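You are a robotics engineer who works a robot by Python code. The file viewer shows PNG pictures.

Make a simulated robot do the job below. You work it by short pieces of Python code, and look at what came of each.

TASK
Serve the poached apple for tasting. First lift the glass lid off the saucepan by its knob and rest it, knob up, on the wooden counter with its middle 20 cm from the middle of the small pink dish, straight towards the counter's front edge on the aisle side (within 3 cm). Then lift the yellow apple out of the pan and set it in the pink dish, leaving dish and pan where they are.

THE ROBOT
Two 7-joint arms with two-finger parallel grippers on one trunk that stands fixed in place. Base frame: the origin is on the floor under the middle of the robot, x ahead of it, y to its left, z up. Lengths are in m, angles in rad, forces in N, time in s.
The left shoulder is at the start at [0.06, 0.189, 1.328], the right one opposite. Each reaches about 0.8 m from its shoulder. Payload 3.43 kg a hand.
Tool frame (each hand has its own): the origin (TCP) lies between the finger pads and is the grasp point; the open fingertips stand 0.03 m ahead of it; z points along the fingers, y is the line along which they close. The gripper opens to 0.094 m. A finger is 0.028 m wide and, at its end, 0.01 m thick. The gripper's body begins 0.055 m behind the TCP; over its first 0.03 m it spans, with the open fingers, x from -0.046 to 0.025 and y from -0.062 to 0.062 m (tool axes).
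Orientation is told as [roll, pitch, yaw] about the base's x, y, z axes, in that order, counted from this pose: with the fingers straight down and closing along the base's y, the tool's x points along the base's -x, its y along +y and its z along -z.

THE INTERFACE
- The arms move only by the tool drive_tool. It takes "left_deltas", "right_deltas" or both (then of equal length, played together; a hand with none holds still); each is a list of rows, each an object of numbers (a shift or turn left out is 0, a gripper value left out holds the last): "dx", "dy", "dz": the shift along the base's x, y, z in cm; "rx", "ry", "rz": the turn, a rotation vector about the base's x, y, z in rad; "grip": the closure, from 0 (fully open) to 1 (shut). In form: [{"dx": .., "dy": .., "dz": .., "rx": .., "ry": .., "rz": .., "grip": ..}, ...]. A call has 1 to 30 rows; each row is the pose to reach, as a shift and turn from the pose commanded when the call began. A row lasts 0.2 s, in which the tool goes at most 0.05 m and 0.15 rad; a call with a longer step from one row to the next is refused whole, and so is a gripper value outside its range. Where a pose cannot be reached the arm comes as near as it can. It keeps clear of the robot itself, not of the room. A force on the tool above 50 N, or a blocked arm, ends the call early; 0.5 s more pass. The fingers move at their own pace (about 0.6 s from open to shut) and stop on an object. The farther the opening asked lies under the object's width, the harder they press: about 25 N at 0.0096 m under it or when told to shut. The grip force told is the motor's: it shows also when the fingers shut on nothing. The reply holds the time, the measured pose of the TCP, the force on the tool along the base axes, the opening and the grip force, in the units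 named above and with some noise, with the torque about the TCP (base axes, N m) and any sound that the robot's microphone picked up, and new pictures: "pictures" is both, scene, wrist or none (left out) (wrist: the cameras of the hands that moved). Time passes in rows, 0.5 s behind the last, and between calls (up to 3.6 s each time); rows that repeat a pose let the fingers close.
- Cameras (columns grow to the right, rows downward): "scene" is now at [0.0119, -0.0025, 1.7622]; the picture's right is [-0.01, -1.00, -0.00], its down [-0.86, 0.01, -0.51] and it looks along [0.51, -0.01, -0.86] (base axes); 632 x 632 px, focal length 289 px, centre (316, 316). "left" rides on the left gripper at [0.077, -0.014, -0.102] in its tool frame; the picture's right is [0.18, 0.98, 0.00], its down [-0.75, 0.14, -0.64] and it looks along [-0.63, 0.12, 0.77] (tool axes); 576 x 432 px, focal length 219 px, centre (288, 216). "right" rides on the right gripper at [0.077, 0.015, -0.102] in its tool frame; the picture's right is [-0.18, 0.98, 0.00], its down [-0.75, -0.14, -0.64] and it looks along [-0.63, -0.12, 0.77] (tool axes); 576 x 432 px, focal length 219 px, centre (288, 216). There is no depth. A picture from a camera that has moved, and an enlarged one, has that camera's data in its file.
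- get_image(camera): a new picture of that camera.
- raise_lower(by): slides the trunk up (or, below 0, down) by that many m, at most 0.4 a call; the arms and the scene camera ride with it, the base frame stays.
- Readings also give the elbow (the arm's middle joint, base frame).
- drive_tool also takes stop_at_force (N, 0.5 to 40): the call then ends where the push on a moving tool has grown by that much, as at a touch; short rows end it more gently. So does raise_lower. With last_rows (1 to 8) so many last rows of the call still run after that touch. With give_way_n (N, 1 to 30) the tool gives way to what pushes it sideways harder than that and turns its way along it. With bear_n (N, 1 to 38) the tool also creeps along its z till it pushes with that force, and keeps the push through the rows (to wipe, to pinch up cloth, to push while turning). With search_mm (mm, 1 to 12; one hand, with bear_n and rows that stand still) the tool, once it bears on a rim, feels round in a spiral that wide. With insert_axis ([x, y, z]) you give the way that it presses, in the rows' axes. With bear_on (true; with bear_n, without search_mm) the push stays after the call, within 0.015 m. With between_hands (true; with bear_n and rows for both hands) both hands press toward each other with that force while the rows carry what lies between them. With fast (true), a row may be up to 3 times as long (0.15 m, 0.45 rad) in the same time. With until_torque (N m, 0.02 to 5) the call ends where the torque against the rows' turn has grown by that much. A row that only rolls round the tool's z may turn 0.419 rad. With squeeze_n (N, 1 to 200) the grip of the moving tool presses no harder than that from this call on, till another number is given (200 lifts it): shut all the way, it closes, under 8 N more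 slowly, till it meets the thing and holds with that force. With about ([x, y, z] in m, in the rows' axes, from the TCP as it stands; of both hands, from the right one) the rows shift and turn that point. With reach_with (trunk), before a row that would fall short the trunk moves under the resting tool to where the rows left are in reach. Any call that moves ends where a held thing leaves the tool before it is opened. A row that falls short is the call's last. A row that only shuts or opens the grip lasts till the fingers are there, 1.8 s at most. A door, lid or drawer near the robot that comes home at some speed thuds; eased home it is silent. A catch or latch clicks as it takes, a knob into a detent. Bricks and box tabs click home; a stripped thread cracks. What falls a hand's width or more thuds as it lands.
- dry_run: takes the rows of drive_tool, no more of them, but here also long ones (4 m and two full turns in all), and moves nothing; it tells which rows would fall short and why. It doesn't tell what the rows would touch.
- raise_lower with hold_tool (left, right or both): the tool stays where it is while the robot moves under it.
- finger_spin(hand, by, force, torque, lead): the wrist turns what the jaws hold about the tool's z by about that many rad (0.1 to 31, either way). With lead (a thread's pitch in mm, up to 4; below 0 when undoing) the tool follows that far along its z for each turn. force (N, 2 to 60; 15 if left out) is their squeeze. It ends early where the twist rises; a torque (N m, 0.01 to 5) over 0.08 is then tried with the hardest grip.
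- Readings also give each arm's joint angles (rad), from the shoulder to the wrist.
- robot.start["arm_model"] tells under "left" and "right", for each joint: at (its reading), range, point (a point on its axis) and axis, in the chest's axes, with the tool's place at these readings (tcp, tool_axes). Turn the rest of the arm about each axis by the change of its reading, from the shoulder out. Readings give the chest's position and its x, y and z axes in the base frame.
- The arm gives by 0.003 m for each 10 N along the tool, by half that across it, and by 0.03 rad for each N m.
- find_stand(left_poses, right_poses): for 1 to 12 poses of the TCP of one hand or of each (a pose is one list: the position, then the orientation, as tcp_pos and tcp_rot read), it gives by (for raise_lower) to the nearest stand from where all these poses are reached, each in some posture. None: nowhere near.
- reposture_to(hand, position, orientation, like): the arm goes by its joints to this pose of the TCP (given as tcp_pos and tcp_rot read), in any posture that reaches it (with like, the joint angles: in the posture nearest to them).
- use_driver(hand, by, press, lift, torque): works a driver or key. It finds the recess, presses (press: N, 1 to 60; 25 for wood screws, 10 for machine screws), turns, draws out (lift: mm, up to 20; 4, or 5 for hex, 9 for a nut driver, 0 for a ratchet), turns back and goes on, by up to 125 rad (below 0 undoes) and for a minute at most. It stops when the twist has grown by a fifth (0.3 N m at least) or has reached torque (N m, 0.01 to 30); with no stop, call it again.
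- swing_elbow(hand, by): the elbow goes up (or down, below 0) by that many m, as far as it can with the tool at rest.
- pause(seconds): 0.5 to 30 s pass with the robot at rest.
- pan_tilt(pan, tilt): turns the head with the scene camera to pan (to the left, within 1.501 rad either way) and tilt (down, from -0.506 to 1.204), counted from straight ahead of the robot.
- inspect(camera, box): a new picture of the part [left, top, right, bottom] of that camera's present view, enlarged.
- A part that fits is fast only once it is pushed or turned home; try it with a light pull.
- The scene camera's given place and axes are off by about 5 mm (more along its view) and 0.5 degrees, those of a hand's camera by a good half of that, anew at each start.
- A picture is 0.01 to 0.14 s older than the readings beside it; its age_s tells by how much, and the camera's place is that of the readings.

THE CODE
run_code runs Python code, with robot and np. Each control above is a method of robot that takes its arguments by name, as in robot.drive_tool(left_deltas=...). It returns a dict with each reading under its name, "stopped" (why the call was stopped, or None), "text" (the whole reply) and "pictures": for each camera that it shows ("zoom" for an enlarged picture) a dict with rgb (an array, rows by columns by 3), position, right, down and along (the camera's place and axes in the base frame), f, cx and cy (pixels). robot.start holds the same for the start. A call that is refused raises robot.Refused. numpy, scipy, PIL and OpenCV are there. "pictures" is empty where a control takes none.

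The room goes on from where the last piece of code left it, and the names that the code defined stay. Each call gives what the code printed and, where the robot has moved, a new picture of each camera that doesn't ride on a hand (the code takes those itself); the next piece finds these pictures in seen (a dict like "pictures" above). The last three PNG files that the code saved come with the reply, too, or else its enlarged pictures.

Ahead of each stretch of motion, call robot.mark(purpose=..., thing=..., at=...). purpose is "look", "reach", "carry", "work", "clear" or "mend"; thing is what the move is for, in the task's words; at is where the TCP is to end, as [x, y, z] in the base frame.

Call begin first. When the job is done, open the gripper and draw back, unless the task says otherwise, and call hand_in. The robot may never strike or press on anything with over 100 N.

Request:
begin()

```text
The code runs in /workdir/runs/start0.
time_s: 0.0
left_tcp_pos: [0.3922, 0.1308, 1.1282]
left_tcp_rot: [0.001, 0.001, -0.001]
left_wrist_force: [0.0, -0.1, -0.2]
left_torque: [0.0, 0.01, 0.0]
left_opening: 0.0939
left_grasp_force: 0.0
left_joint angles: [-0.169, 0.375, 0.393, 1.951, 0.0, 0.422, 0.169]
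left_elbow: [0.2506, 0.1564, 1.566]
right_tcp_pos: [0.2908, -0.4646, 1.1929]
right_tcp_rot: [0.001, 0.001, -0.002]
right_wrist_force: [-0.7, -0.8, 0.1]
right_torque: [0.03, 0.02, 0.01]
right_opening: 0.094
right_grasp_force: 0.1
right_joint angles: [0.874, 0.312, 0.272, 1.904, 0.0, 0.653, -0.874]
right_elbow: [0.1669, -0.3172, 1.5902]
trunk travel left (down, up): [-0.9, 0.09]
chest position: [0.0021, -0.0007, 1.3274]
chest axes: [[1.0, -0.0004, -0.0012], [0.0004, 1.0, 0.0009], [0.0012, -0.0009, 1.0]]
head pan, tilt: [-0.012, 1.028]
at 0 s; pictures: scene
```

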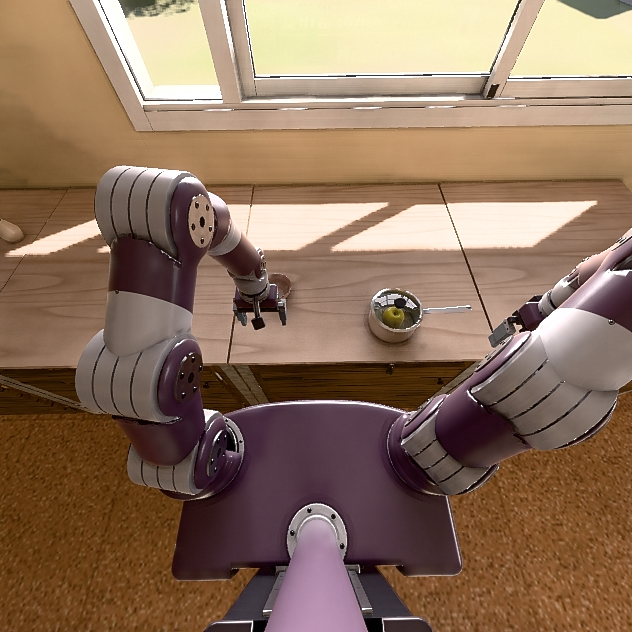

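```python
from PIL import Image
import json
print(robot.start.keys())
print(robot.start['arm_model'])
def save(p,name,scale=1):
    im=Image.fromarray(p['rgb'])
    if scale!=1: im=im.resize((int(im.width*scale),int(im.height*scale)),Image.LANCZOS)
    im.save(name)
def cam(p): return {k:v for k,v in p.items() if k!='rgb'}
S0=robot.start['pictures']['scene']; print(cam(S0))
r=robot.inspect(camera='scene',box=[350,260,480,370]); Z0=r['pictures']['zoom']; print(cam(Z0), Z0['rgb'].shape); save(Z0,'z0.png')
r=robot.get_image(camera='left'); L0=r['pictures']['left']; print(cam(L0)); save(L0,'l0.png',2)
r=robot.get_image(camera='right'); R0=r['pictures']['right']; print(cam(R0)); save(R0,'r0.png',2)
```

```text
dict_keys(['stopped', 'text', 'time_s', 'left_tcp_pos', 'left_tcp_rot', 'left_wrist_force', 'left_torque', 'left_opening', 'left_grasp_force', 'left_joint angles', 'left_elbow', 'right_tcp_pos', 'right_tcp_rot', 'right_wrist_force', 'right_torque', 'right_opening', 'right_grasp_force', 'right_joint angles', 'right_elbow', 'trunk travel left (down, up)', 'chest position', 'chest axes', 'head pan, tilt', 'pictures', 'arm_model'])
{'left': {'at': [-0.16965, 0.37542, 0.39322, 1.95041, -0.00017, 0.42237, 0.1693], 'range': [[-2.25147, 2.25147], [-0.31416, 2.70526], [-0.45379, 1.65806], [0.03491, 2.56563], [-2.86234, 2.86234], [-2.00713, 0.95993], [-3.00197, 3.00197]], 'point': [[0.0585, 0.19, -0.0997], [0.0584, 0.1901, 0.0003], [0.1156, 0.1804, 0.1481], [0.2488, 0.1576, 0.2383], [0.315, 0.1462, 0.1736], [0.3896, 0.1334, 0.006], [0.3896, 0.1333, -0.064]], 'axis': [[-0.0012, 0.0009, 1.0], [0.1688, 0.9856, -0.0007], [0.1688, 0.9856, -0.0007], [0.1688, 0.9856, -0.0007], [-0.4051, 0.0701, 0.9116], [0.1689, 0.9856, -0.0007], [-0.0011, 0.0009, 1.0]], 'slides': [False, False, False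, False, False, False, False], 'tcp': [0.3898, 0.1332, -0.199], 'tool_axes': [[-1.0, 0.0004, -0.0011], [0.0004, 1.0, -0.0009], [0.0011, -0.0009, -1.0]]}, 'right': {'at': [0.87406, 0.31329, 0.27262, 1.90363, -0.00017, 0.65223, -0.87406], 'range': [[-2.25147, 2.25147], [-0.31416, 2.70526], [-0.45379, 1.65806], [0.03491, 2.56563], [-2.86234, 2.86234], [-2.00713, 0.95993], [-3.00197, 3.00197]], 'point': [[0.0585, -0.1877, -0.0993], [0.0584, -0.1876, 0.0007], [0.0896, -0.2249, 0.1518], [0.1643, -0.3143, 0.2651], [0.2158, -0.3758, 0.2174], [0.2876, -0.4615, 0.0714], [0.2877, -0.4616, 0.0014]], 'axis': [[0.0012, -0.0009, -1.0], [0.7669, 0.6418, 0.0003], [0.7669, 0.6418, 0.0003], [0.7669, 0.6418, 0.0003], [0.3905, -0.4662, -0.7939], [0.7669, 0.6418, 0.0003], [0.0012, -0.001, -1.0]], 'slides': [False, False, False, False, False, False, False], 'tcp': [0.2878, -0.4617, -0.1336], 'tool_axes': [[-1.0, -0.0001, -0.0012], [-0.0001, 1.0, -0.001], [0.0012, -0.001, -1.0]]}}
{'position': array([ 0.0119, -0.0025,  1.7622]), 'right': array([-1.300e-02, -9.999e-01, -9.000e-04]), 'down': array([-0.8572,  0.0116, -0.5149]), 'along': array([ 0.5149, -0.0059, -0.8573]), 'f': 289.1, 'cx': 316.0, 'cy': 316.0, 'age_s': 0.03}
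{'position': array([ 0.0119, -0.0025,  1.7622]), 'right': array([-1.300e-02, -9.999e-01, -9.000e-04]), 'down': array([-0.8572,  0.0116, -0.5149]), 'along': array([ 0.5149, -0.0059, -0.8573]), 'f': 1405.3, 'cx': -165.3, 'cy': 320.9, 'age_s': 0.03} (632, 632, 3)
{'position': array([0.3147, 0.1158, 1.23  ]), 'right': array([-0.1832,  0.9831,  0.0015]), 'down': array([0.7538, 0.1394, 0.6422]), 'along': array([ 0.6311,  0.1189, -0.7665]), 'f': 218.9, 'cx': 288.0, 'cy': 216.0, 'age_s': 0.026}
{'position': array([ 0.2134, -0.4504,  1.2937]), 'right': array([1.845e-01, 9.828e-01, 1.000e-04]), 'down': array([ 0.7543, -0.1417,  0.6411]), 'along': array([ 0.6301, -0.1182, -0.7674]), 'f': 218.9, 'cx': 288.0, 'cy': 216.0, 'age_s': 0.016}
at 0 s; pictures: z0.png, l0.png, r0.png
```

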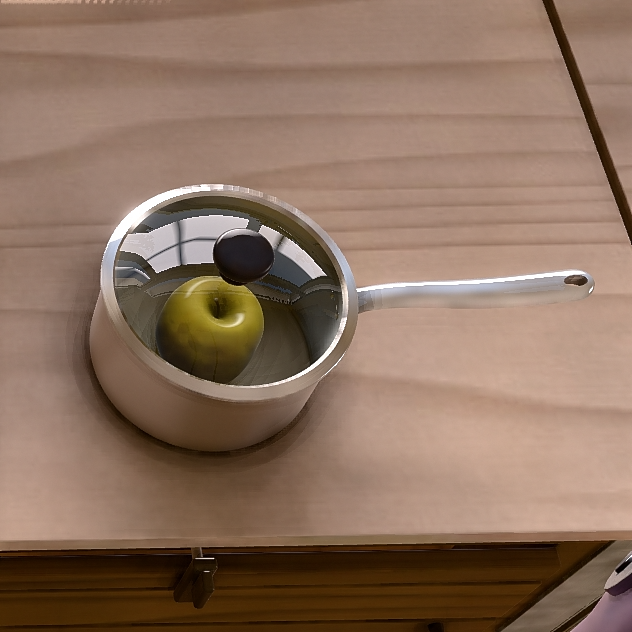

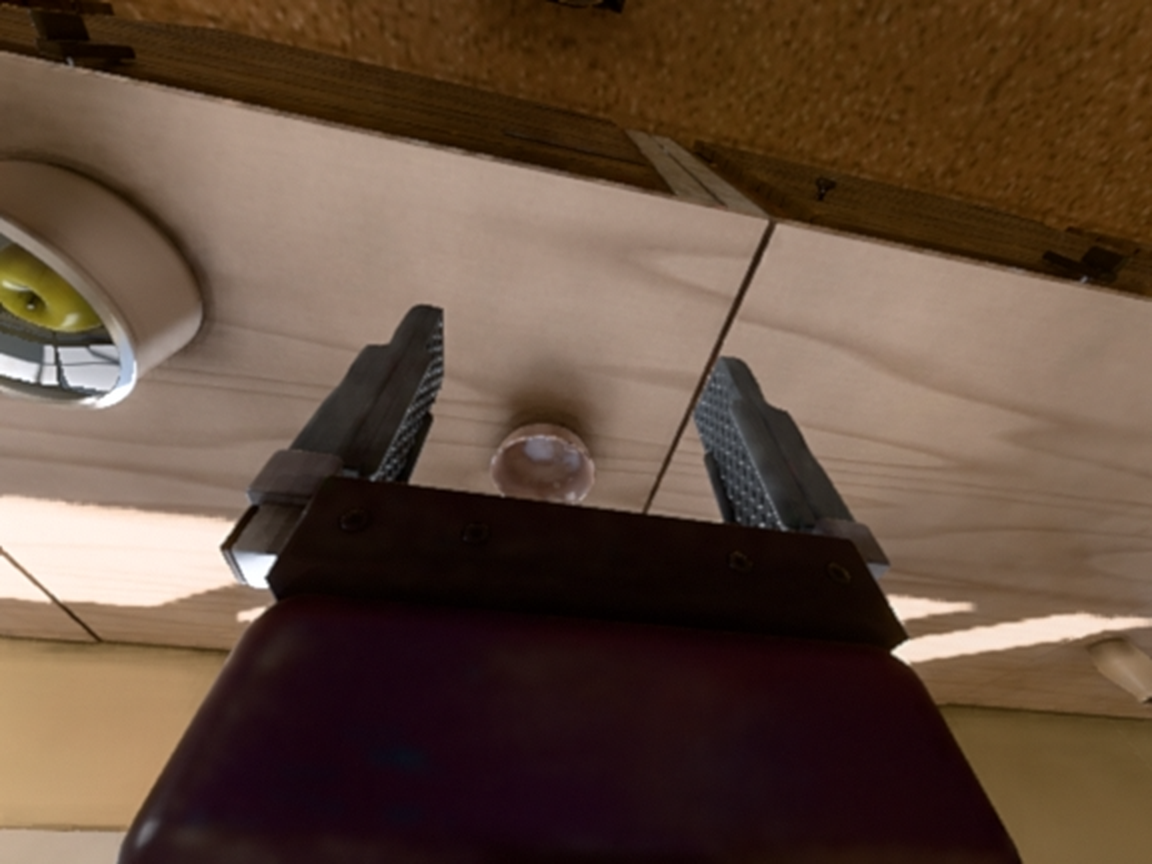

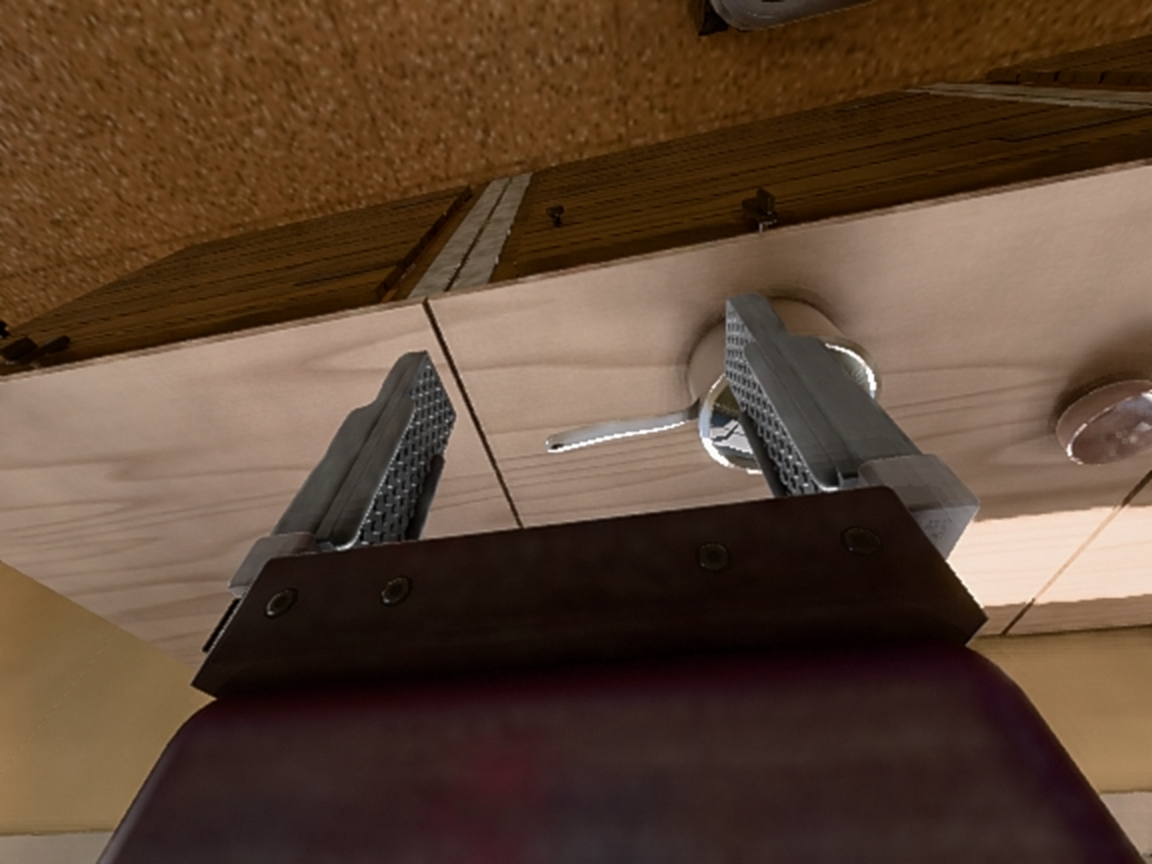

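```python
def zoom(c,box,name=None):
    p=robot.inspect(camera=c,box=box)['pictures']['zoom']
    if name: save(p,name)
    return p
Zs_dish=zoom('scene',[220,250,330,380],'a.png')
Zl_dish=zoom('left',[225,190,321,262],'b.png')
Zr_dish=zoom('right',[480,175,576,247],'c.png')
for z in (Zs_dish,Zl_dish,Zr_dish): print(cam(z), z['rgb'].shape)
```

```text
{'position': array([ 0.0119, -0.0025,  1.7622]), 'right': array([-1.300e-02, -9.999e-01, -9.000e-04]), 'down': array([-0.8572,  0.0116, -0.5149]), 'along': array([ 0.5149, -0.0059, -0.8573]), 'f': 1405.3, 'cx': 515.3, 'cy': 320.9, 'age_s': 0.03} (632, 632, 3)
{'position': array([0.3147, 0.1158, 1.23  ]), 'right': array([-0.1832,  0.9831,  0.0015]), 'down': array([0.7538, 0.1394, 0.6422]), 'along': array([ 0.6311,  0.1189, -0.7665]), 'f': 1313.1, 'cx': 378.0, 'cy': 156.0, 'age_s': 0.026} (432, 576, 3)
{'position': array([ 0.2134, -0.4504,  1.2937]), 'right': array([1.845e-01, 9.828e-01, 1.000e-04]), 'down': array([ 0.7543, -0.1417,  0.6411]), 'along': array([ 0.6301, -0.1182, -0.7674]), 'f': 1313.1, 'cx': -1152.0, 'cy': 246.0, 'age_s': 0.016} (432, 576, 3)
at 0 s; pictures: a.png, b.png, c.png
```

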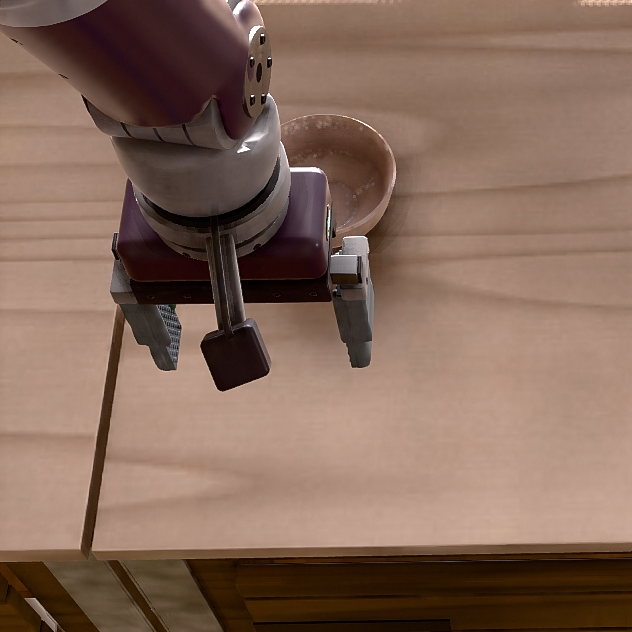

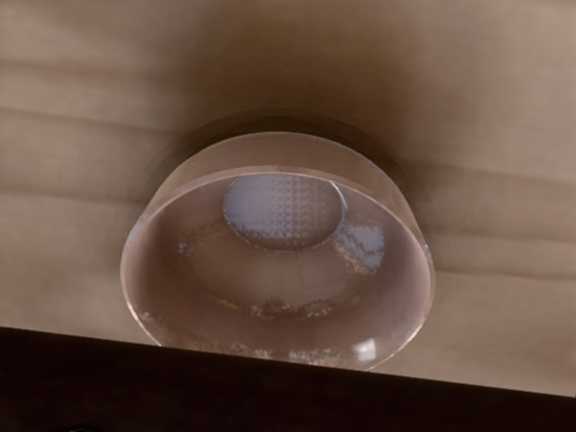

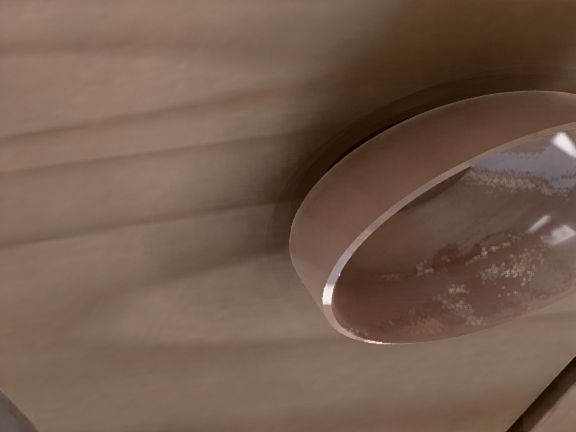

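```python
Zl_pan=zoom('left',[0,70,144,214],'a.png')
Zr_pan=zoom('right',[330,135,450,245],'b.png')
Zs_edge=zoom('scene',[400,280,505,385],'c.png')
for z in (Zl_pan,Zr_pan,Zs_edge): print(cam(z), z['rgb'].shape)
```

```text
{'position': array([0.3147, 0.1158, 1.23  ]), 'right': array([-0.1832,  0.9831,  0.0015]), 'down': array([0.7538, 0.1394, 0.6422]), 'along': array([ 0.6311,  0.1189, -0.7665]), 'f': 656.6, 'cx': 864.0, 'cy': 438.0, 'age_s': 0.026} (432, 576, 3)
{'position': array([ 0.2134, -0.4504,  1.2937]), 'right': array([1.845e-01, 9.828e-01, 1.000e-04]), 'down': array([ 0.7543, -0.1417,  0.6411]), 'along': array([ 0.6301, -0.1182, -0.7674]), 'f': 859.5, 'cx': -112.6, 'cy': 318.1, 'age_s': 0.016} (432, 576, 3)
{'position': array([ 0.0119, -0.0025,  1.7622]), 'right': array([-1.300e-02, -9.999e-01, -9.000e-04]), 'down': array([-0.8572,  0.0116, -0.5149]), 'along': array([ 0.5149, -0.0059, -0.8573]), 'f': 1740.0, 'cx': -505.6, 'cy': 216.7, 'age_s': 0.03} (632, 632, 3)
at 0 s; pictures: a.png, b.png, c.png
```

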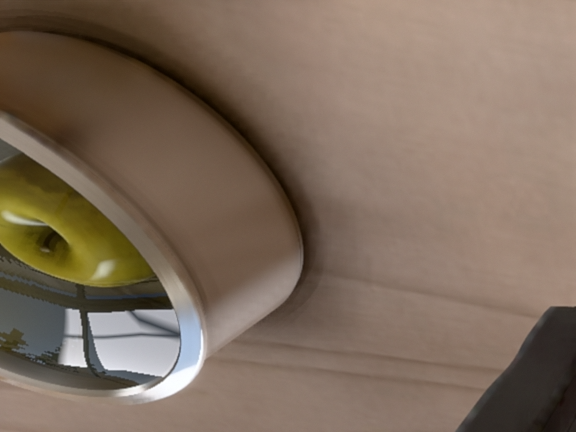

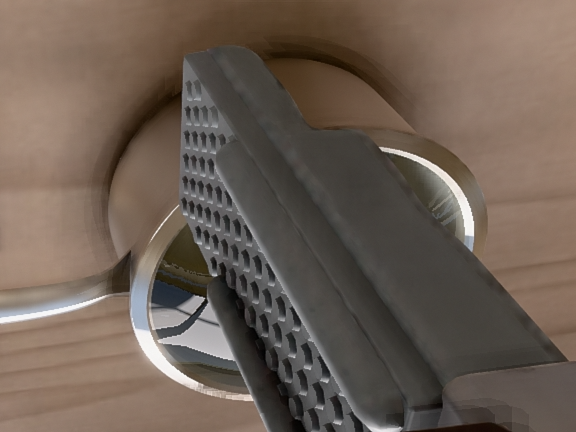

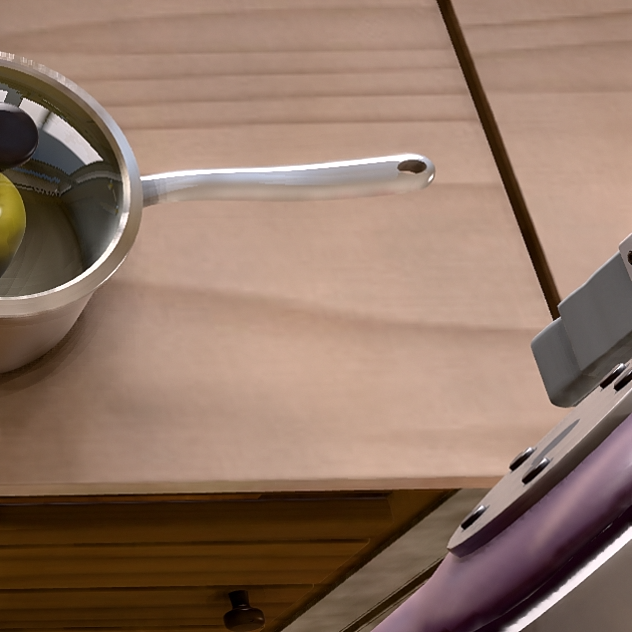

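```python
from scipy.optimize import least_squares
from scipy.spatial.transform import Rotation as Rot
def ray(p,u,v):
    d=np.array(p['along'])+np.array(p['right'])*(u-p['cx'])/p['f']+np.array(p['down'])*(v-p['cy'])/p['f']
    return np.array(p['position']),d/np.linalg.norm(d)
def onz(p,u,v,z):
    o,d=ray(p,u,v); return o+d*(z-o[2])/d[2]
def proj(p,X):
    X=np.atleast_2d(X)-np.array(p['position'])
    w=X@np.array(p['along'])
    return np.c_[p['cx']+p['f']*(X@np.array(p['right']))/w, p['cy']+p['f']*(X@np.array(p['down']))/w]
def tri(obs):
    A=np.zeros((3,3));b=np.zeros(3)
    for p,u,v in obs:
        o,d=ray(p,u,v);M=np.eye(3)-np.outer(d,d);A+=M;b+=M@o
    X=np.linalg.solve(A,b)
    return X,[round(float(np.linalg.norm(np.cross(X-ray(*o)[0],ray(*o)[1]))),4) for o in obs]
# seam front point
print('seam L',tri([(Zs_dish,87,550),(L0,386,111)]))
print('handle hole',tri([(Zs_edge,412,166),(R0,277,224)]))
print('apple stem',tri([(Z0,216,301),(Zl_pan,50,240)]))
def fitcircle(obs,x0):
    def res(x):
        out=[]
        for p,pts in obs:
            for u,v in pts:
                P=onz(p,u,v,x[2]); out.append(np.hypot(P[0]-x[0],P[1]-x[1])-x[3])
        return out
    s=least_squares(res,x0); return s.x,np.round(s.fun,4)
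dish=fitcircle([(Zs_dish,[(282,124),(300,116),(325,114),(360,122),(385,142),(396,172),(390,203),(372,230)]),
 (Zl_dish,[(121,270),(135,229),(180,188),(230,169),(280,165),(340,177),(390,207),(425,249),(435,285),(420,330),(380,366),(160,344),(133,314)]),
 (Zr_dish,[(322,300),(335,265),(380,217),(440,175),(500,146),(570,123),(340,333),(385,344),(450,337),(520,317),(570,295)])],[0.6,0.13,0.9,0.05])
print('dish',dish)
lid=fitcircle([(Z0,[(100,275),(110,235),(150,198),(215,184),(280,200),(330,235),(357,290),(350,340),(310,384),(240,401),(170,385),(120,340)]),
 (Zl_pan,[(2,112),(60,148),(120,202),(170,258),(200,320),(204,360),(180,392),(130,404),(60,397),(5,381)]),
 (Zr_pan,[(131,300),(140,255),(172,212),(140,345),(175,380),(235,399),(400,130),(450,150),(480,185),(487,220)])],[0.45,-0.22,0.95,0.08])
print('lid',lid)
```

```text
seam L (array([0.38123186, 0.29076562, 0.84668537]), [0.0007, 0.0007])
handle hole (array([ 0.54848928, -0.54000248,  0.91129256]), [0.0015, 0.0015])
apple stem (array([ 0.54030334, -0.28484499,  0.89479312]), [0.0048, 0.0048])
dish (array([0.66945619, 0.14390436, 0.88494605, 0.06020993]), array([ 0.0023,  0.0045,  0.0041,  0.0036,  0.0025,  0.0015,  0.0023,
        0.0062, -0.0023, -0.002 , -0.001 ,  0.0003,  0.0007,  0.0004,
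       -0.0012, -0.0014, -0.0009, -0.0015, -0.0019, -0.0042, -0.0031,
       -0.0015, -0.0012, -0.001 , -0.0001,  0.0001,  0.0006, -0.0017,
       -0.0019, -0.002 , -0.0005,  0.0005]))
lid (array([ 0.53377778, -0.28335379,  0.9246621 ,  0.0908193 ]), array([-0.0027,  0.0002,  0.0026,  0.0047,  0.005 ,  0.0055,  0.0022,
       -0.0019, -0.0046, -0.0054, -0.0033, -0.004 ,  0.0034,  0.0038,
        0.001 ,  0.0004, -0.0014, -0.0009, -0.0016, -0.0032, -0.0035,
       -0.003 , -0.0008,  0.0013,  0.0004, -0.001 , -0.0018, -0.0017,
        0.0029,  0.0031,  0.0027,  0.0018]))
at 0 s; pictures: none, as the robot has not moved
```

```python
AM=robot.start['arm_model']
CH0=np.array(robot.start['chest position']); CA=np.array(robot.start['chest axes'])
def fk(hand,q,dz=0,full=False):
    m=AM[hand]; R=np.eye(3); t=np.zeros(3); pts=[]
    for i in range(7):
        a=np.array(m['axis'][i]); a=a/np.linalg.norm(a); p=np.array(m['point'][i])
        pts.append(R@p+t)
        Ri=Rot.from_rotvec(a*(q[i]-m['at'][i])).as_matrix()
        t=R@(p-Ri@p)+t; R=R@Ri
    tcp=R@np.array(m['tcp'])+t; T=R@np.array(m['tool_axes']).T
    W=lambda x: CA.T@x+CH0+np.array([0,0,dz])
    if full: return W(tcp),CA.T@T,[W(p) for p in pts]
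    return W(tcp),CA.T@T
R_DOWN=np.diag([-1.,1,-1])
def rpy2R(r): return Rot.from_euler('xyz',r).as_matrix()@R_DOWN
def R2rpy(R): return Rot.from_matrix(R@R_DOWN.T).as_euler('xyz')
def toolR(yaw,tilt,roll=0): # fingers lean forward along the heading yaw
    return Rot.from_euler('z',yaw).as_matrix()@Rot.from_euler('y',-tilt).as_matrix()@Rot.from_euler('z',roll).as_matrix()@R_DOWN
def ik(hand,P,R,dz,q0=None,margin=0.03):
    m=AM[hand]; lo=np.array(m['range'])[:,0]+margin; hi=np.array(m['range'])[:,1]-margin
    q0=np.clip(np.array(m['at'] if q0 is None else q0),lo+1e-4,hi-1e-4)
    def res(q):
        p,T=fk(hand,q,dz); return np.r_[p-P,0.2*Rot.from_matrix(T@R.T).as_rotvec(),1e-4*(q-q0)]
    s=least_squares(res,q0,bounds=(lo,hi)); return s.x,np.linalg.norm(s.fun[:6])
print(fk('left',AM['left']['at']))
SH={'left':np.array([0.06,0.189]),'right':np.array([0.06,-0.189])}
for name,P in [('knob',[0.534,-0.283,0.975]),('lidput',[0.469,0.144,0.895]),('apple',[0.538,-0.284,0.895]),('dish',[0.669,0.144,0.90])]:
  for hand in ('left','right'):
    yaw=np.arctan2(P[1]-SH[hand][1],P[0]-SH[hand][0]); out=[]
    for dz in (0,-0.1,-0.15,-0.2,-0.25,-0.3):
        for t in range(0,61,3):
            q,e=ik(hand,np.array(P),toolR(yaw,np.radians(t)),dz)
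            if e<0.0007: break
        else: t=None
        out.append(t)
    print(name,hand,round(yaw,2),out)
```

```text
(array([0.39171448, 0.13252318, 1.12805212]), array([[-1.00000116e+00,  7.98920000e-04, -1.00360000e-04],
       [ 8.00990000e-04,  1.00000065e+00, -4.40000000e-07],
       [ 1.00360000e-04, -4.80000000e-07, -1.00000213e+00]]))
knob left -0.78 [30, 24, 24, 24, 27, 30]
knob right -0.2 [0, 0, 0, 0, 3, 9]
lidput left -0.11 [0, 0, 0, 0, 0, 0]
lidput right 0.68 [0, 0, 0, 0, 3, 6]
apple left -0.78 [57, 30, 27, 24, 24, 27]
apple right -0.2 [0, 0, 0, 0, 0, 3]
dish left -0.07 [18, 12, 12, 12, 15, 18]
dish right 0.5 [None, 39, 33, 30, 30, 30]
at 0 s; pictures: none, as the robot has not moved
```

```python
Zs_pan=zoom('scene',[364,284,428,348],'a.png'); print(cam(Zs_pan))
Zs_knob=zoom('scene',[386,288,416,318],'b.png'); print(cam(Zs_knob))
for dz in (-0.1,-0.15,-0.18,-0.2):
  for name,P in [('knob',[0.534,-0.283,0.975]),('knobup',[0.52,-0.27,1.05]),('lidput',[0.469,0.144,0.895]),('apple',[0.533,-0.278,0.905]),('appleup',[0.51,-0.25,1.0]),('dish',[0.66,0.144,0.905])]:
    yaw=np.arctan2(P[1]-0.189,P[0]-0.06)
    q,e=ik('left',np.array(P),toolR(yaw,np.radians(28)),dz); print(dz,name,np.round(q,2),round(e,4))
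r=robot.find_stand(left_poses=[[0.534,-0.283,0.975,*R2rpy(toolR(-0.78,0.47))],[0.533,-0.278,0.905,*R2rpy(toolR(-0.78,0.47))],[0.66,0.144,0.905,*R2rpy(toolR(-0.07,0.47))],[0.469,0.144,0.895,*R2rpy(toolR(-0.1,0.47))]])
print(r['text'])
```

```text
{'position': array([ 0.0119, -0.0025,  1.7622]), 'right': array([-1.300e-02, -9.999e-01, -9.000e-04]), 'down': array([-0.8572,  0.0116, -0.5149]), 'along': array([ 0.5149, -0.0059, -0.8573]), 'f': 2854.6, 'cx': -474.0, 'cy': 316.0, 'age_s': 0.03}
{'position': array([ 0.0119, -0.0025,  1.7622]), 'right': array([-1.300e-02, -9.999e-01, -9.000e-04]), 'down': array([-0.8572,  0.0116, -0.5149]), 'along': array([ 0.5149, -0.0059, -0.8573]), 'f': 4625.2, 'cx': -1044.0, 'cy': 524.0, 'age_s': 0.03}
-0.1 knob [-0.78  1.4  -0.05  0.72 -0.    0.58  0.  ] 0.0
-0.1 knobup [-0.79  1.11  0.02  0.95 -0.    0.57  0.  ] 0.0
-0.1 lidput [-0.11  0.75  0.59  1.76  0.   -0.46 -0.  ] 0.0
-0.1 apple [-0.78  1.6  -0.09  0.6  -0.    0.54  0.  ] 0.0
-0.1 appleup [-0.77  1.13  0.03  1.11 -0.    0.38  0.  ] 0.0
-0.1 dish [-0.08  1.17  0.28  1.01 -0.    0.19  0.  ] 0.0
-0.15 knob [-0.78  1.28 -0.03  0.77 -0.    0.64  0.  ] 0.0
-0.15 knobup [-0.79  1.04  0.02  0.93 -0.    0.67  0.  ] 0.0
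-0.15 lidput [-0.11  0.58  0.59  1.84  0.   -0.36 -0.  ] 0.0
-0.15 apple [-0.78  1.45 -0.1   0.78 -0.    0.53  0.  ] 0.0
-0.15 appleup [-0.77  1.01  0.06  1.11 -0.    0.47  0.  ] 0.0
-0.15 dish [-0.08  1.    0.38  1.02 -0.    0.26  0.  ] 0.0
-0.18 knob [-0.78  1.25 -0.09  0.81 -0.    0.68  0.  ] 0.0
-0.18 knobup [-0.79  1.01 -0.01  0.91 -0.    0.74  0.  ] 0.0
-0.18 lidput [-0.11  0.51  0.53  1.92  0.   -0.31 -0.  ] 0.0
-0.18 apple [-0.78  1.34 -0.03  0.78 -0.    0.56  0.  ] 0.0
-0.18 appleup [-0.77  0.94  0.1   1.07 -0.    0.54  0.  ] 0.0
-0.18 dish [-0.08  0.95  0.32  1.1  -0.    0.29  0.  ] 0.0
-0.2 knob [-0.78  1.16  0.05  0.71 -0.    0.74  0.  ] 0.0
-0.2 knobup [-0.79  1.   -0.02  0.88 -0.    0.79  0.  ] 0.0
-0.2 lidput [-0.11  0.44  0.54  1.93  0.   -0.26 -0.  ] 0.0
-0.2 apple [-0.78  1.3  -0.03  0.81 -0.    0.58  0.  ] 0.0
-0.2 appleup [-0.77  0.93  0.06  1.09 -0.    0.58  0.  ] 0.0
-0.2 dish [-0.08  0.89  0.34  1.1  -0.    0.32  0.  ] 0.0
by: None
at 0 s; pictures: scene, a.png, b.png
```

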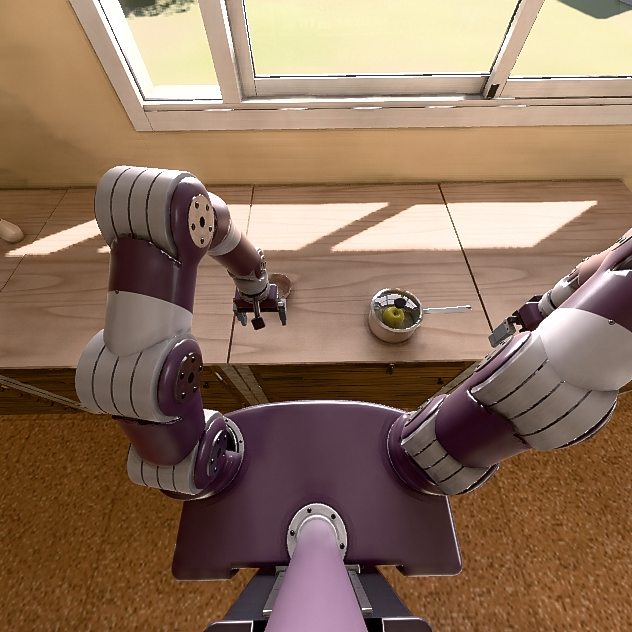

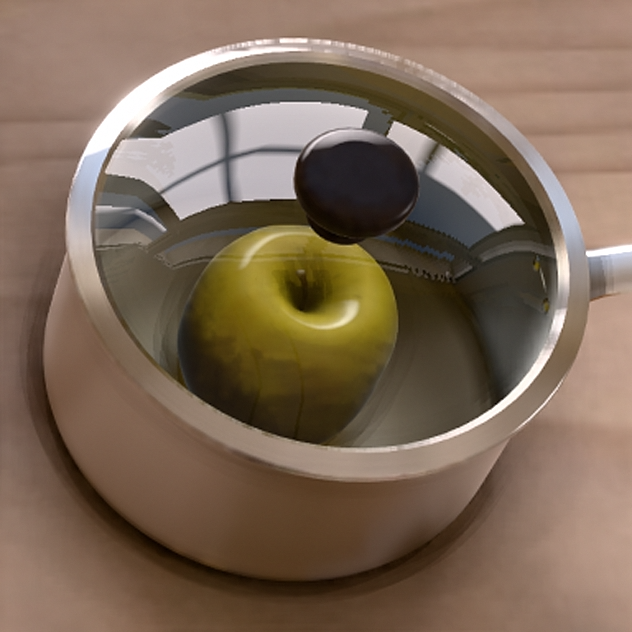

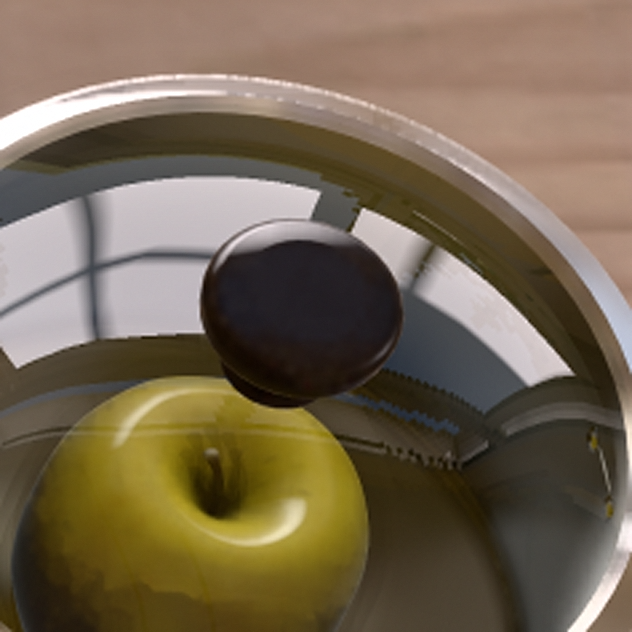

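```python
for hand in ('left','right'):
  for name,P in [('knob',[0.534,-0.283,0.975]),('lidput',[0.469,0.144,0.895]),('apple',[0.535,-0.28,0.905]),('dish',[0.662,0.144,0.905])]:
    yaw=np.arctan2(P[1]-SH[hand][1],P[0]-SH[hand][0]); out=[]
    for t in (0,10,15,20,25,30,35,40):
        r=robot.find_stand(**{hand+'_poses':[[*P,*map(float,R2rpy(toolR(yaw,np.radians(t))))]]})
        out.append((t,r.get('by')))
    print(hand,name,out)
print(r)
```

```text
left knob [(0, None), (10, None), (15, None), (20, None), (25, None), (30, None), (35, -0.2), (40, -0.2)]
left lidput [(0, 0.0), (10, 0.0), (15, 0.0), (20, 0.0), (25, 0.0), (30, 0.0), (35, 0.0), (40, 0.0)]
left apple [(0, None), (10, None), (15, None), (20, None), (25, None), (30, None), (35, -0.2), (40, -0.2)]
left dish [(0, None), (10, None), (15, -0.2), (20, -0.2), (25, -0.2), (30, -0.2), (35, -0.2), (40, -0.2)]
right knob [(0, -0.1), (10, 0.0), (15, 0.0), (20, 0.0), (25, 0.0), (30, 0.0), (35, 0.0), (40, 0.0)]
right lidput [(0, None), (10, None), (15, None), (20, None), (25, -0.5), (30, -0.5), (35, -0.5), (40, 0.0)]
right apple [(0, -0.2), (10, -0.1), (15, -0.1), (20, 0.0), (25, 0.0), (30, 0.0), (35, 0.0), (40, 0.0)]
right dish [(0, None), (10, None), (15, None), (20, None), (25, None), (30, None), (35, None), (40, -0.2)]
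{'stopped': None, 'text': 'by: -0.2', 'by': -0.2, 'pictures': {}}
at 0 s; pictures: scene
```

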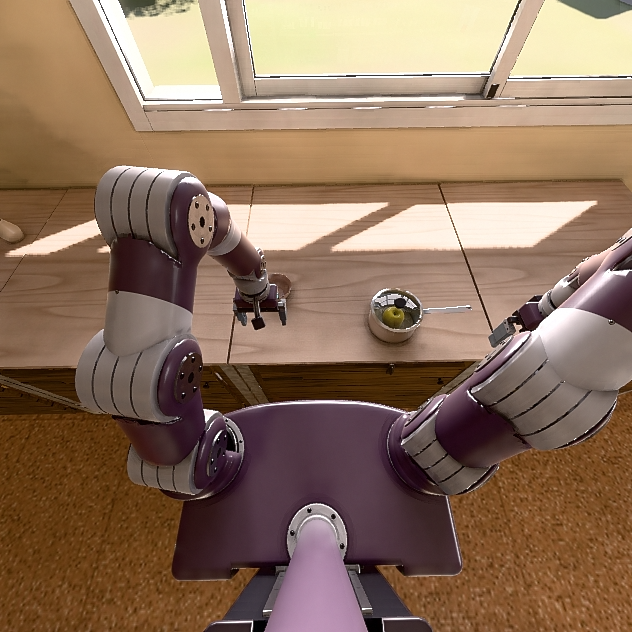

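```python
def rows_to(P0,R0,P1,R1,n):
    rv=Rot.from_matrix(R1@R0.T).as_rotvec(); d=(np.array(P1)-P0)*100
    return [dict(dx=float(d[0]*s),dy=float(d[1]*s),dz=float(d[2]*s),rx=float(rv[0]*s),ry=float(rv[1]*s),rz=float(rv[2]*s)) for s in np.linspace(0,1,n+1)[1:]]
PL=np.array(robot.start['left_tcp_pos']); RL=rpy2R(robot.start['left_tcp_rot'])
for t in (24,26,28,30,32,35):
  for nm,P in (('apple',[0.535,-0.28,0.905+0.2]),('knob',[0.534,-0.283,0.975+0.2])):
    r=robot.dry_run(left_deltas=rows_to(PL,RL,P,toolR(-0.78,np.radians(t)),12)); print(t,nm,r['text'])
```

```text
24 apple every row is in reach
24 knob every row is in reach
26 apple every row is in reach
26 knob every row is in reach
28 apple every row is in reach
28 knob every row is in reach
30 apple every row is in reach
30 knob every row is in reach
32 apple every row is in reach
32 knob every row is in reach
35 apple every row is in reach
35 knob every row is in reach
at 0 s; pictures: scene
```

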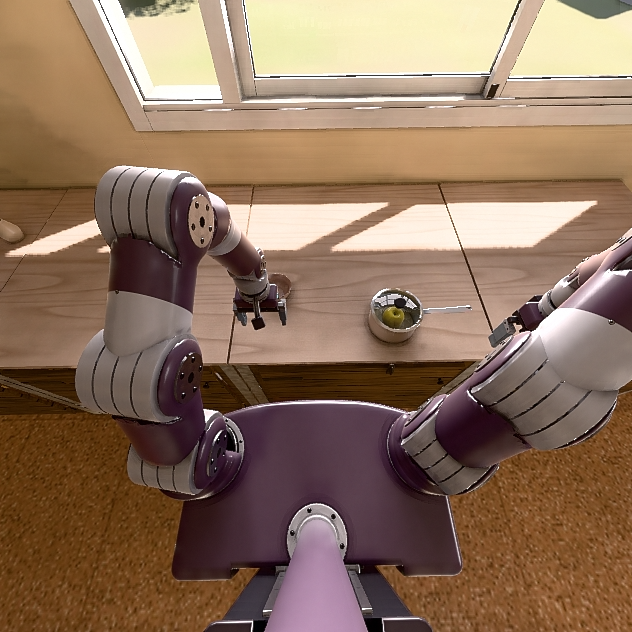

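```python
def fitc_z(p,pts,z):
    P=np.array([onz(p,u,v,z) for u,v in pts])
    s=least_squares(lambda x:np.hypot(P[:,0]-x[0],P[:,1]-x[1])-x[2],[*P[:,:2].mean(0),0.05]); return np.round(s.x,4),np.round(np.abs(s.fun).max(),4)
rim_in=[(93,215),(105,160),(150,105),(220,70),(290,62),(380,76),(470,125),(535,195),(559,275),(545,350),(490,412),(420,443),(350,450),(270,435),(190,392),(125,320)]
rim_out=[(66,222),(80,155),(130,90),(210,48),(290,38),(390,53),(490,110),(560,190),(590,290),(570,365),(510,435),(430,472),(350,481),(260,465),(170,415),(95,325)]
for z in (0.925,0.93,0.935):
    print(z,fitc_z(Zs_pan,rim_in,z),fitc_z(Zs_pan,rim_out,z))
kn=[(201,305),(215,260),(255,227),(300,218),(350,230),(388,265),(403,312),(390,358),(350,390),(305,399),(255,386),(217,352)]
for z in (0.95,0.96,0.97,0.98): print('knob',z,fitc_z(Zs_knob,kn,z))
st=[(224,372),(235,390),(255,403),(280,408),(305,405)]
for z in (0.94,0.945,0.95,0.96): print('stem',z,fitc_z(Zs_knob,st,z))
base=[(44,360),(55,415),(95,485),(160,542),(230,572),(300,579),(380,565),(440,533),(480,492)]
for z in (0.84,0.845,0.85): print('panbase',z,fitc_z(Zs_pan,base,z))
for u,v in [(5,551),(200,549),(400,546),(620,544)]: print(onz(Zs_dish,u,v,0.846))
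for u,v in [(5,541),(300,537),(620,530)]: print(onz(Z0,u,v,0.846))
for u,v in [(10,54),(400,140),(770,221),(1140,297)]: print('L',onz(L0,u/2,v/2,0.846))
for u,v in [(10,378),(425,298),(800,226),(1140,163)]: print('R',onz(R0,u/2,v/2,0.846))
```

```text
0.925 (array([ 0.5389, -0.2857,  0.0797]), np.float64(0.0016)) (array([ 0.5383, -0.2857,  0.0901]), np.float64(0.0017))
0.93 (array([ 0.5357, -0.284 ,  0.0792]), np.float64(0.0016)) (array([ 0.5352, -0.284 ,  0.0896]), np.float64(0.0016))
0.935 (array([ 0.5326, -0.2823,  0.0788]), np.float64(0.0015)) (array([ 0.532 , -0.2823,  0.089 ]), np.float64(0.0016))
knob 0.95 (array([ 0.5491, -0.2924,  0.0221]), np.float64(0.0016))
knob 0.96 (array([ 0.5425, -0.2889,  0.0219]), np.float64(0.0015))
knob 0.97 (array([ 0.5359, -0.2853,  0.0216]), np.float64(0.0015))
knob 0.98 (array([ 0.5293, -0.2817,  0.0213]), np.float64(0.0015))
stem 0.94 (array([ 0.5416, -0.2879,  0.0114]), np.float64(0.0002))
stem 0.945 (array([ 0.5384, -0.2861,  0.0113]), np.float64(0.0002))
stem 0.95 (array([ 0.5352, -0.2844,  0.0113]), np.float64(0.0002))
stem 0.96 (array([ 0.5287, -0.2809,  0.0111]), np.float64(0.0002))
panbase 0.84 (array([ 0.5361, -0.2856,  0.084 ]), np.float64(0.0008))
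panbase 0.845 (array([ 0.5333, -0.2841,  0.0835]), np.float64(0.0008))
panbase 0.85 (array([ 0.5304, -0.2826,  0.0831]), np.float64(0.0008))
[0.38105909 0.34702004 0.846     ]
[0.38072892 0.21209309 0.846     ]
[0.38109037 0.07354568 0.846     ]
[ 0.38052775 -0.07913822  0.846     ]
[ 0.38213778 -0.12483715  0.846     ]
[ 0.38235965 -0.33032424  0.846     ]
[ 0.38457932 -0.55445657  0.846     ]
L [ 0.37771962 -0.25354681  0.846     ]
L [ 0.3795823  -0.00282497  0.846     ]
L [0.3813415  0.28983027 0.846     ]
L [0.37958416 0.65131267 0.846     ]
R [ 0.37127062 -1.17557511  0.846     ]
R [ 0.36931026 -0.64264588  0.846     ]
R [ 0.36817779 -0.26138603  0.846     ]
R [0.36928528 0.02574656 0.846     ]
at 0 s; pictures: none, as the robot has not moved
```

```python
from scipy.interpolate import CubicSpline, PchipInterpolator
from scipy.spatial.transform import Slerp
CMD={'P':PL.copy(),'R':RL.copy()}
def mkrows(Ps,Rs,grips=None):
    rows=[]
    for i,(P,R) in enumerate(zip(Ps,Rs)):
        d=(P-CMD['P'])*100; rv=Rot.from_matrix(R@CMD['R'].T).as_rotvec()
        row=dict(dx=float(d[0]),dy=float(d[1]),dz=float(d[2]),rx=float(rv[0]),ry=float(rv[1]),rz=float(rv[2]))
        if grips is not None and grips[i] is not None: row['grip']=float(grips[i])
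        rows.append(row)
    return rows
def ease(n):
    t=np.linspace(0,1,n+1)[1:]; return 0.5-0.5*np.cos(np.pi*t)*1.0
def trap(n,a=0.28):
    t=np.linspace(0,1,1001); v=np.minimum(1,np.minimum(t/a,(1-t)/a)); s=np.cumsum(v); s=(s-s[0])/(s[-1]-s[0])
    return np.interp(np.linspace(0,1,n+1)[1:],t,s)
def bez(ctrl,s):
    from math import comb
    ctrl=np.array(ctrl,float); n=len(ctrl)-1
    t=np.linspace(0,1,400); B=sum(comb(n,i)*((1-t)**(n-i)*t**i)[:,None]*ctrl[i] for i in range(n+1))
    L=np.r_[0,np.cumsum(np.linalg.norm(np.diff(B,axis=0),axis=1))]
    return np.array([np.interp(s*L[-1],L,B[:,k]) for k in range(3)]).T
def steps(Ps,Rs):
    P=np.vstack([CMD['P'],Ps]); R=[CMD['R']]+list(Rs)
    return np.linalg.norm(np.diff(P,axis=0),axis=1).max(), max(Rot.from_matrix(R[i+1]@R[i].T).magnitude() for i in range(len(Rs)))
def show(r):
    print({k:r[k] for k in r if k.startswith('left') or k in('stopped','time_s','chest position')})
    if r['stopped']: print(r['text'])
def go(Ps,Rs,grips=None,**kw):
    rows=mkrows(Ps,Rs,grips)
    r=robot.drive_tool(left_deltas=rows,**kw)
    if r['stopped']:
        CMD['P']=np.array(r['left_tcp_pos']); CMD['R']=rpy2R(r['left_tcp_rot'])
    else:
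        CMD['P']=np.array(Ps[-1]); CMD['R']=Rs[-1]
    show(r); return r
TILT=np.radians(27); YAW=-0.78
s=trap(14)
P1=np.array([0.508,-0.258,1.218])
Ps=bez([CMD['P'],[0.48,-0.04,1.19],P1],s); Rs=[toolR(YAW*k,TILT*k) for k in s]
print(steps(Ps,Rs)); d=robot.dry_run(left_deltas=mkrows(Ps,Rs)); print(d['text'])
if 'every row' in d['text']:
    robot.mark(purpose='reach',thing='knob of the glass lid',at=[0.508,-0.258,1.038])
    r=go(Ps,Rs,pictures='both'); L1=r['pictures']['left']; S1=r['pictures']['scene']; save(L1,'a.png',2)
```

```text
(np.float64(0.04147700495939386), 0.09040062701637618)
every row is in reach
{'stopped': None, 'time_s': 4.0, 'left_tcp_pos': [0.5088, -0.2564, 1.2181], 'left_tcp_rot': [0.003, -0.47, -0.783], 'left_wrist_force': [0.1, 0.7, 0.5], 'left_torque': [-0.01, 0.0, -0.01], 'left_opening': 0.0939, 'left_grasp_force': 0.1, 'left_joint angles': [-0.782, 0.906, 0.07, 1.037, -0.002, 0.658, 0.002], 'left_elbow': [0.2575, -0.0043, 1.4871], "left joints allow a turn about the tool's z of": [2.967, -2.967], 'chest position': [0.0016, -0.0036, 1.328]}
at 4 s; pictures: scene, a.png
```

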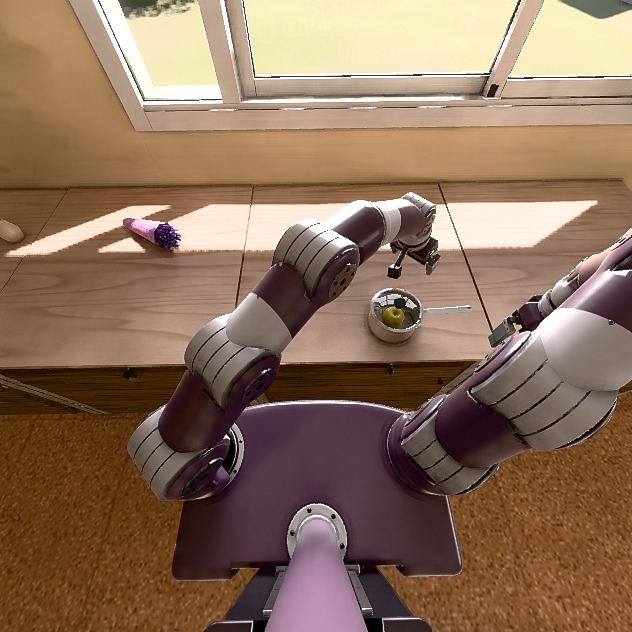

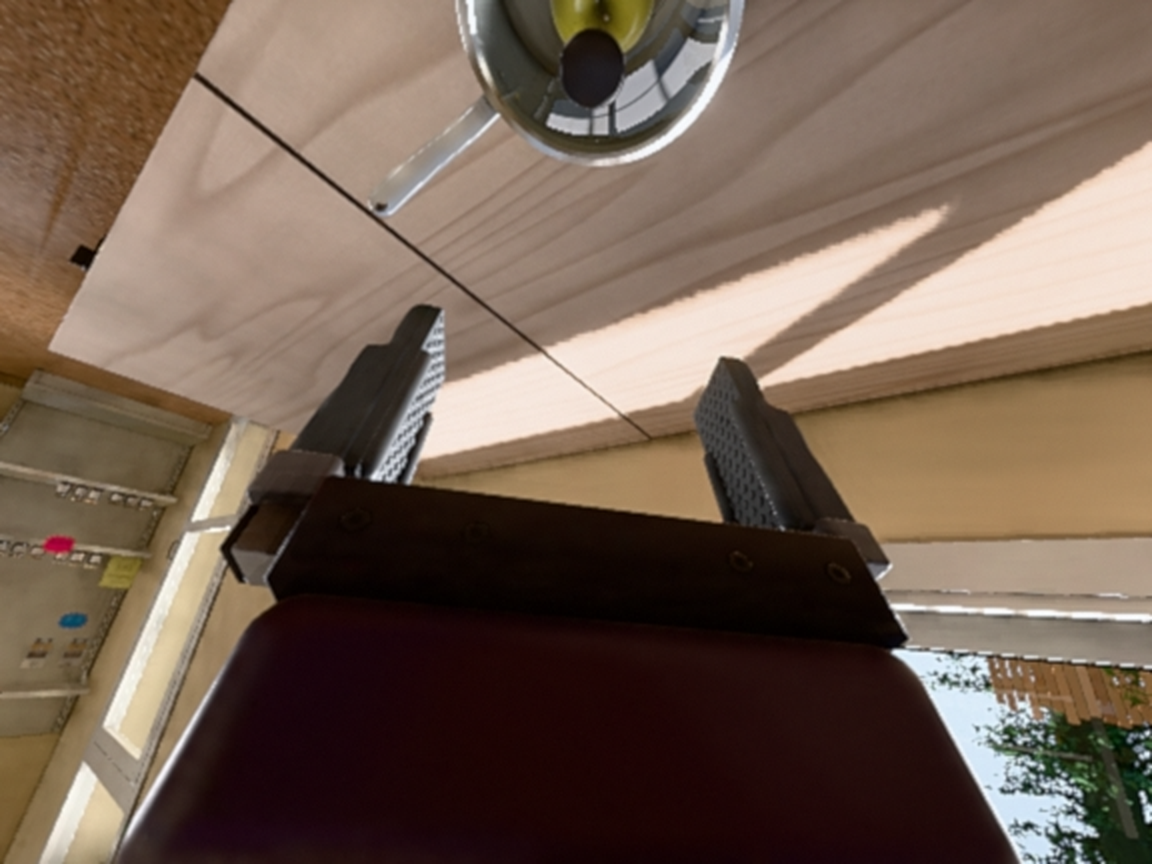

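```python
Zl1=zoom('left',[220,0,380,120],'a.png'); print(cam(Zl1))
Zl1h=zoom('left',[85,25,213,121],'b.png'); print(cam(Zl1h))
print(tri([(Zs_knob,302,308),(L1,296,34)]))
print(tri([(Zs_edge,412,166),(R0,277,224),(L1,190,103.5)]))
```

```text
{'position': array([ 0.4165, -0.1866,  1.2732]), 'right': array([ 0.5749,  0.8141, -0.0823]), 'down': array([ 0.3695, -0.1686,  0.9137]), 'along': array([ 0.73  , -0.5557, -0.3978]), 'f': 787.9, 'cx': 244.8, 'cy': 777.6, 'age_s': 0.039}
{'position': array([ 0.4165, -0.1866,  1.2732]), 'right': array([ 0.5749,  0.8141, -0.0823]), 'down': array([ 0.3695, -0.1686,  0.9137]), 'along': array([ 0.73  , -0.5557, -0.3978]), 'f': 984.8, 'cx': 913.5, 'cy': 859.5, 'age_s': 0.039}
(array([ 0.52771051, -0.28204663,  0.98231616]), [0.0012, 0.0012])
(array([ 0.53709002, -0.53461925,  0.92511637]), [0.0047, 0.0025, 0.0024])
at 4 s; pictures: a.png, b.png
```

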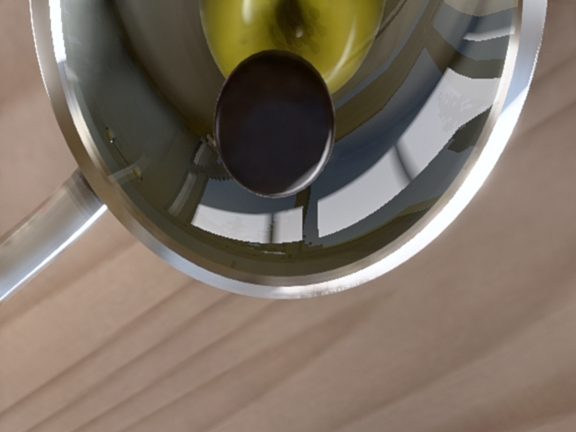

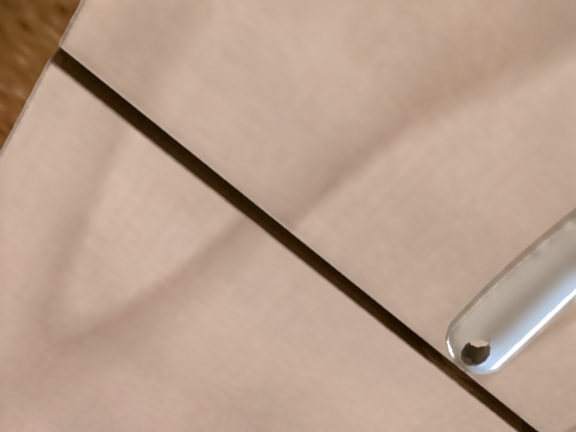

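```python
r=robot.raise_lower(by=-0.18); show(r); print(r['right_tcp_pos'])
CMD['P']=CMD['P']+np.array([0,0,-0.18])
L2=robot.get_image(camera='left')['pictures']['left']; save(L2,'a.png',2); print(cam(L2))
Zl2=zoom('left',[210,130,370,250],'b.png'); print(cam(Zl2))
```

```text
{'stopped': None, 'time_s': 6.9, 'left_tcp_pos': [0.5068, -0.2553, 1.0389], 'left_tcp_rot': [0.003, -0.47, -0.783], 'left_wrist_force': [0.3, -0.8, -0.8], 'left_torque': [-0.02, 0.0, -0.01], 'left_opening': 0.0939, 'left_grasp_force': 0.0, 'left_joint angles': [-0.782, 0.913, 0.061, 1.042, -0.002, 0.654, 0.003], 'left_elbow': [0.2563, -0.0079, 1.3092], 'chest position': [0.0014, -0.002, 1.1492]}
[0.2902, -0.4643, 1.0124]
{'position': array([ 0.4149, -0.1862,  1.0945]), 'right': array([ 0.5766,  0.813 , -0.0813]), 'down': array([ 0.369 , -0.1704,  0.9136]), 'along': array([ 0.729 , -0.5568, -0.3983]), 'f': 218.9, 'cx': 288.0, 'cy': 216.0, 'age_s': 0.031}
{'position': array([ 0.4149, -0.1862,  1.0945]), 'right': array([ 0.5766,  0.813 , -0.0813]), 'down': array([ 0.369 , -0.1704,  0.9136]), 'along': array([ 0.729 , -0.5568, -0.3983]), 'f': 787.9, 'cx': 280.8, 'cy': 309.6, 'age_s': 0.031}
at 7 s; pictures: scene, a.png, b.png
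```

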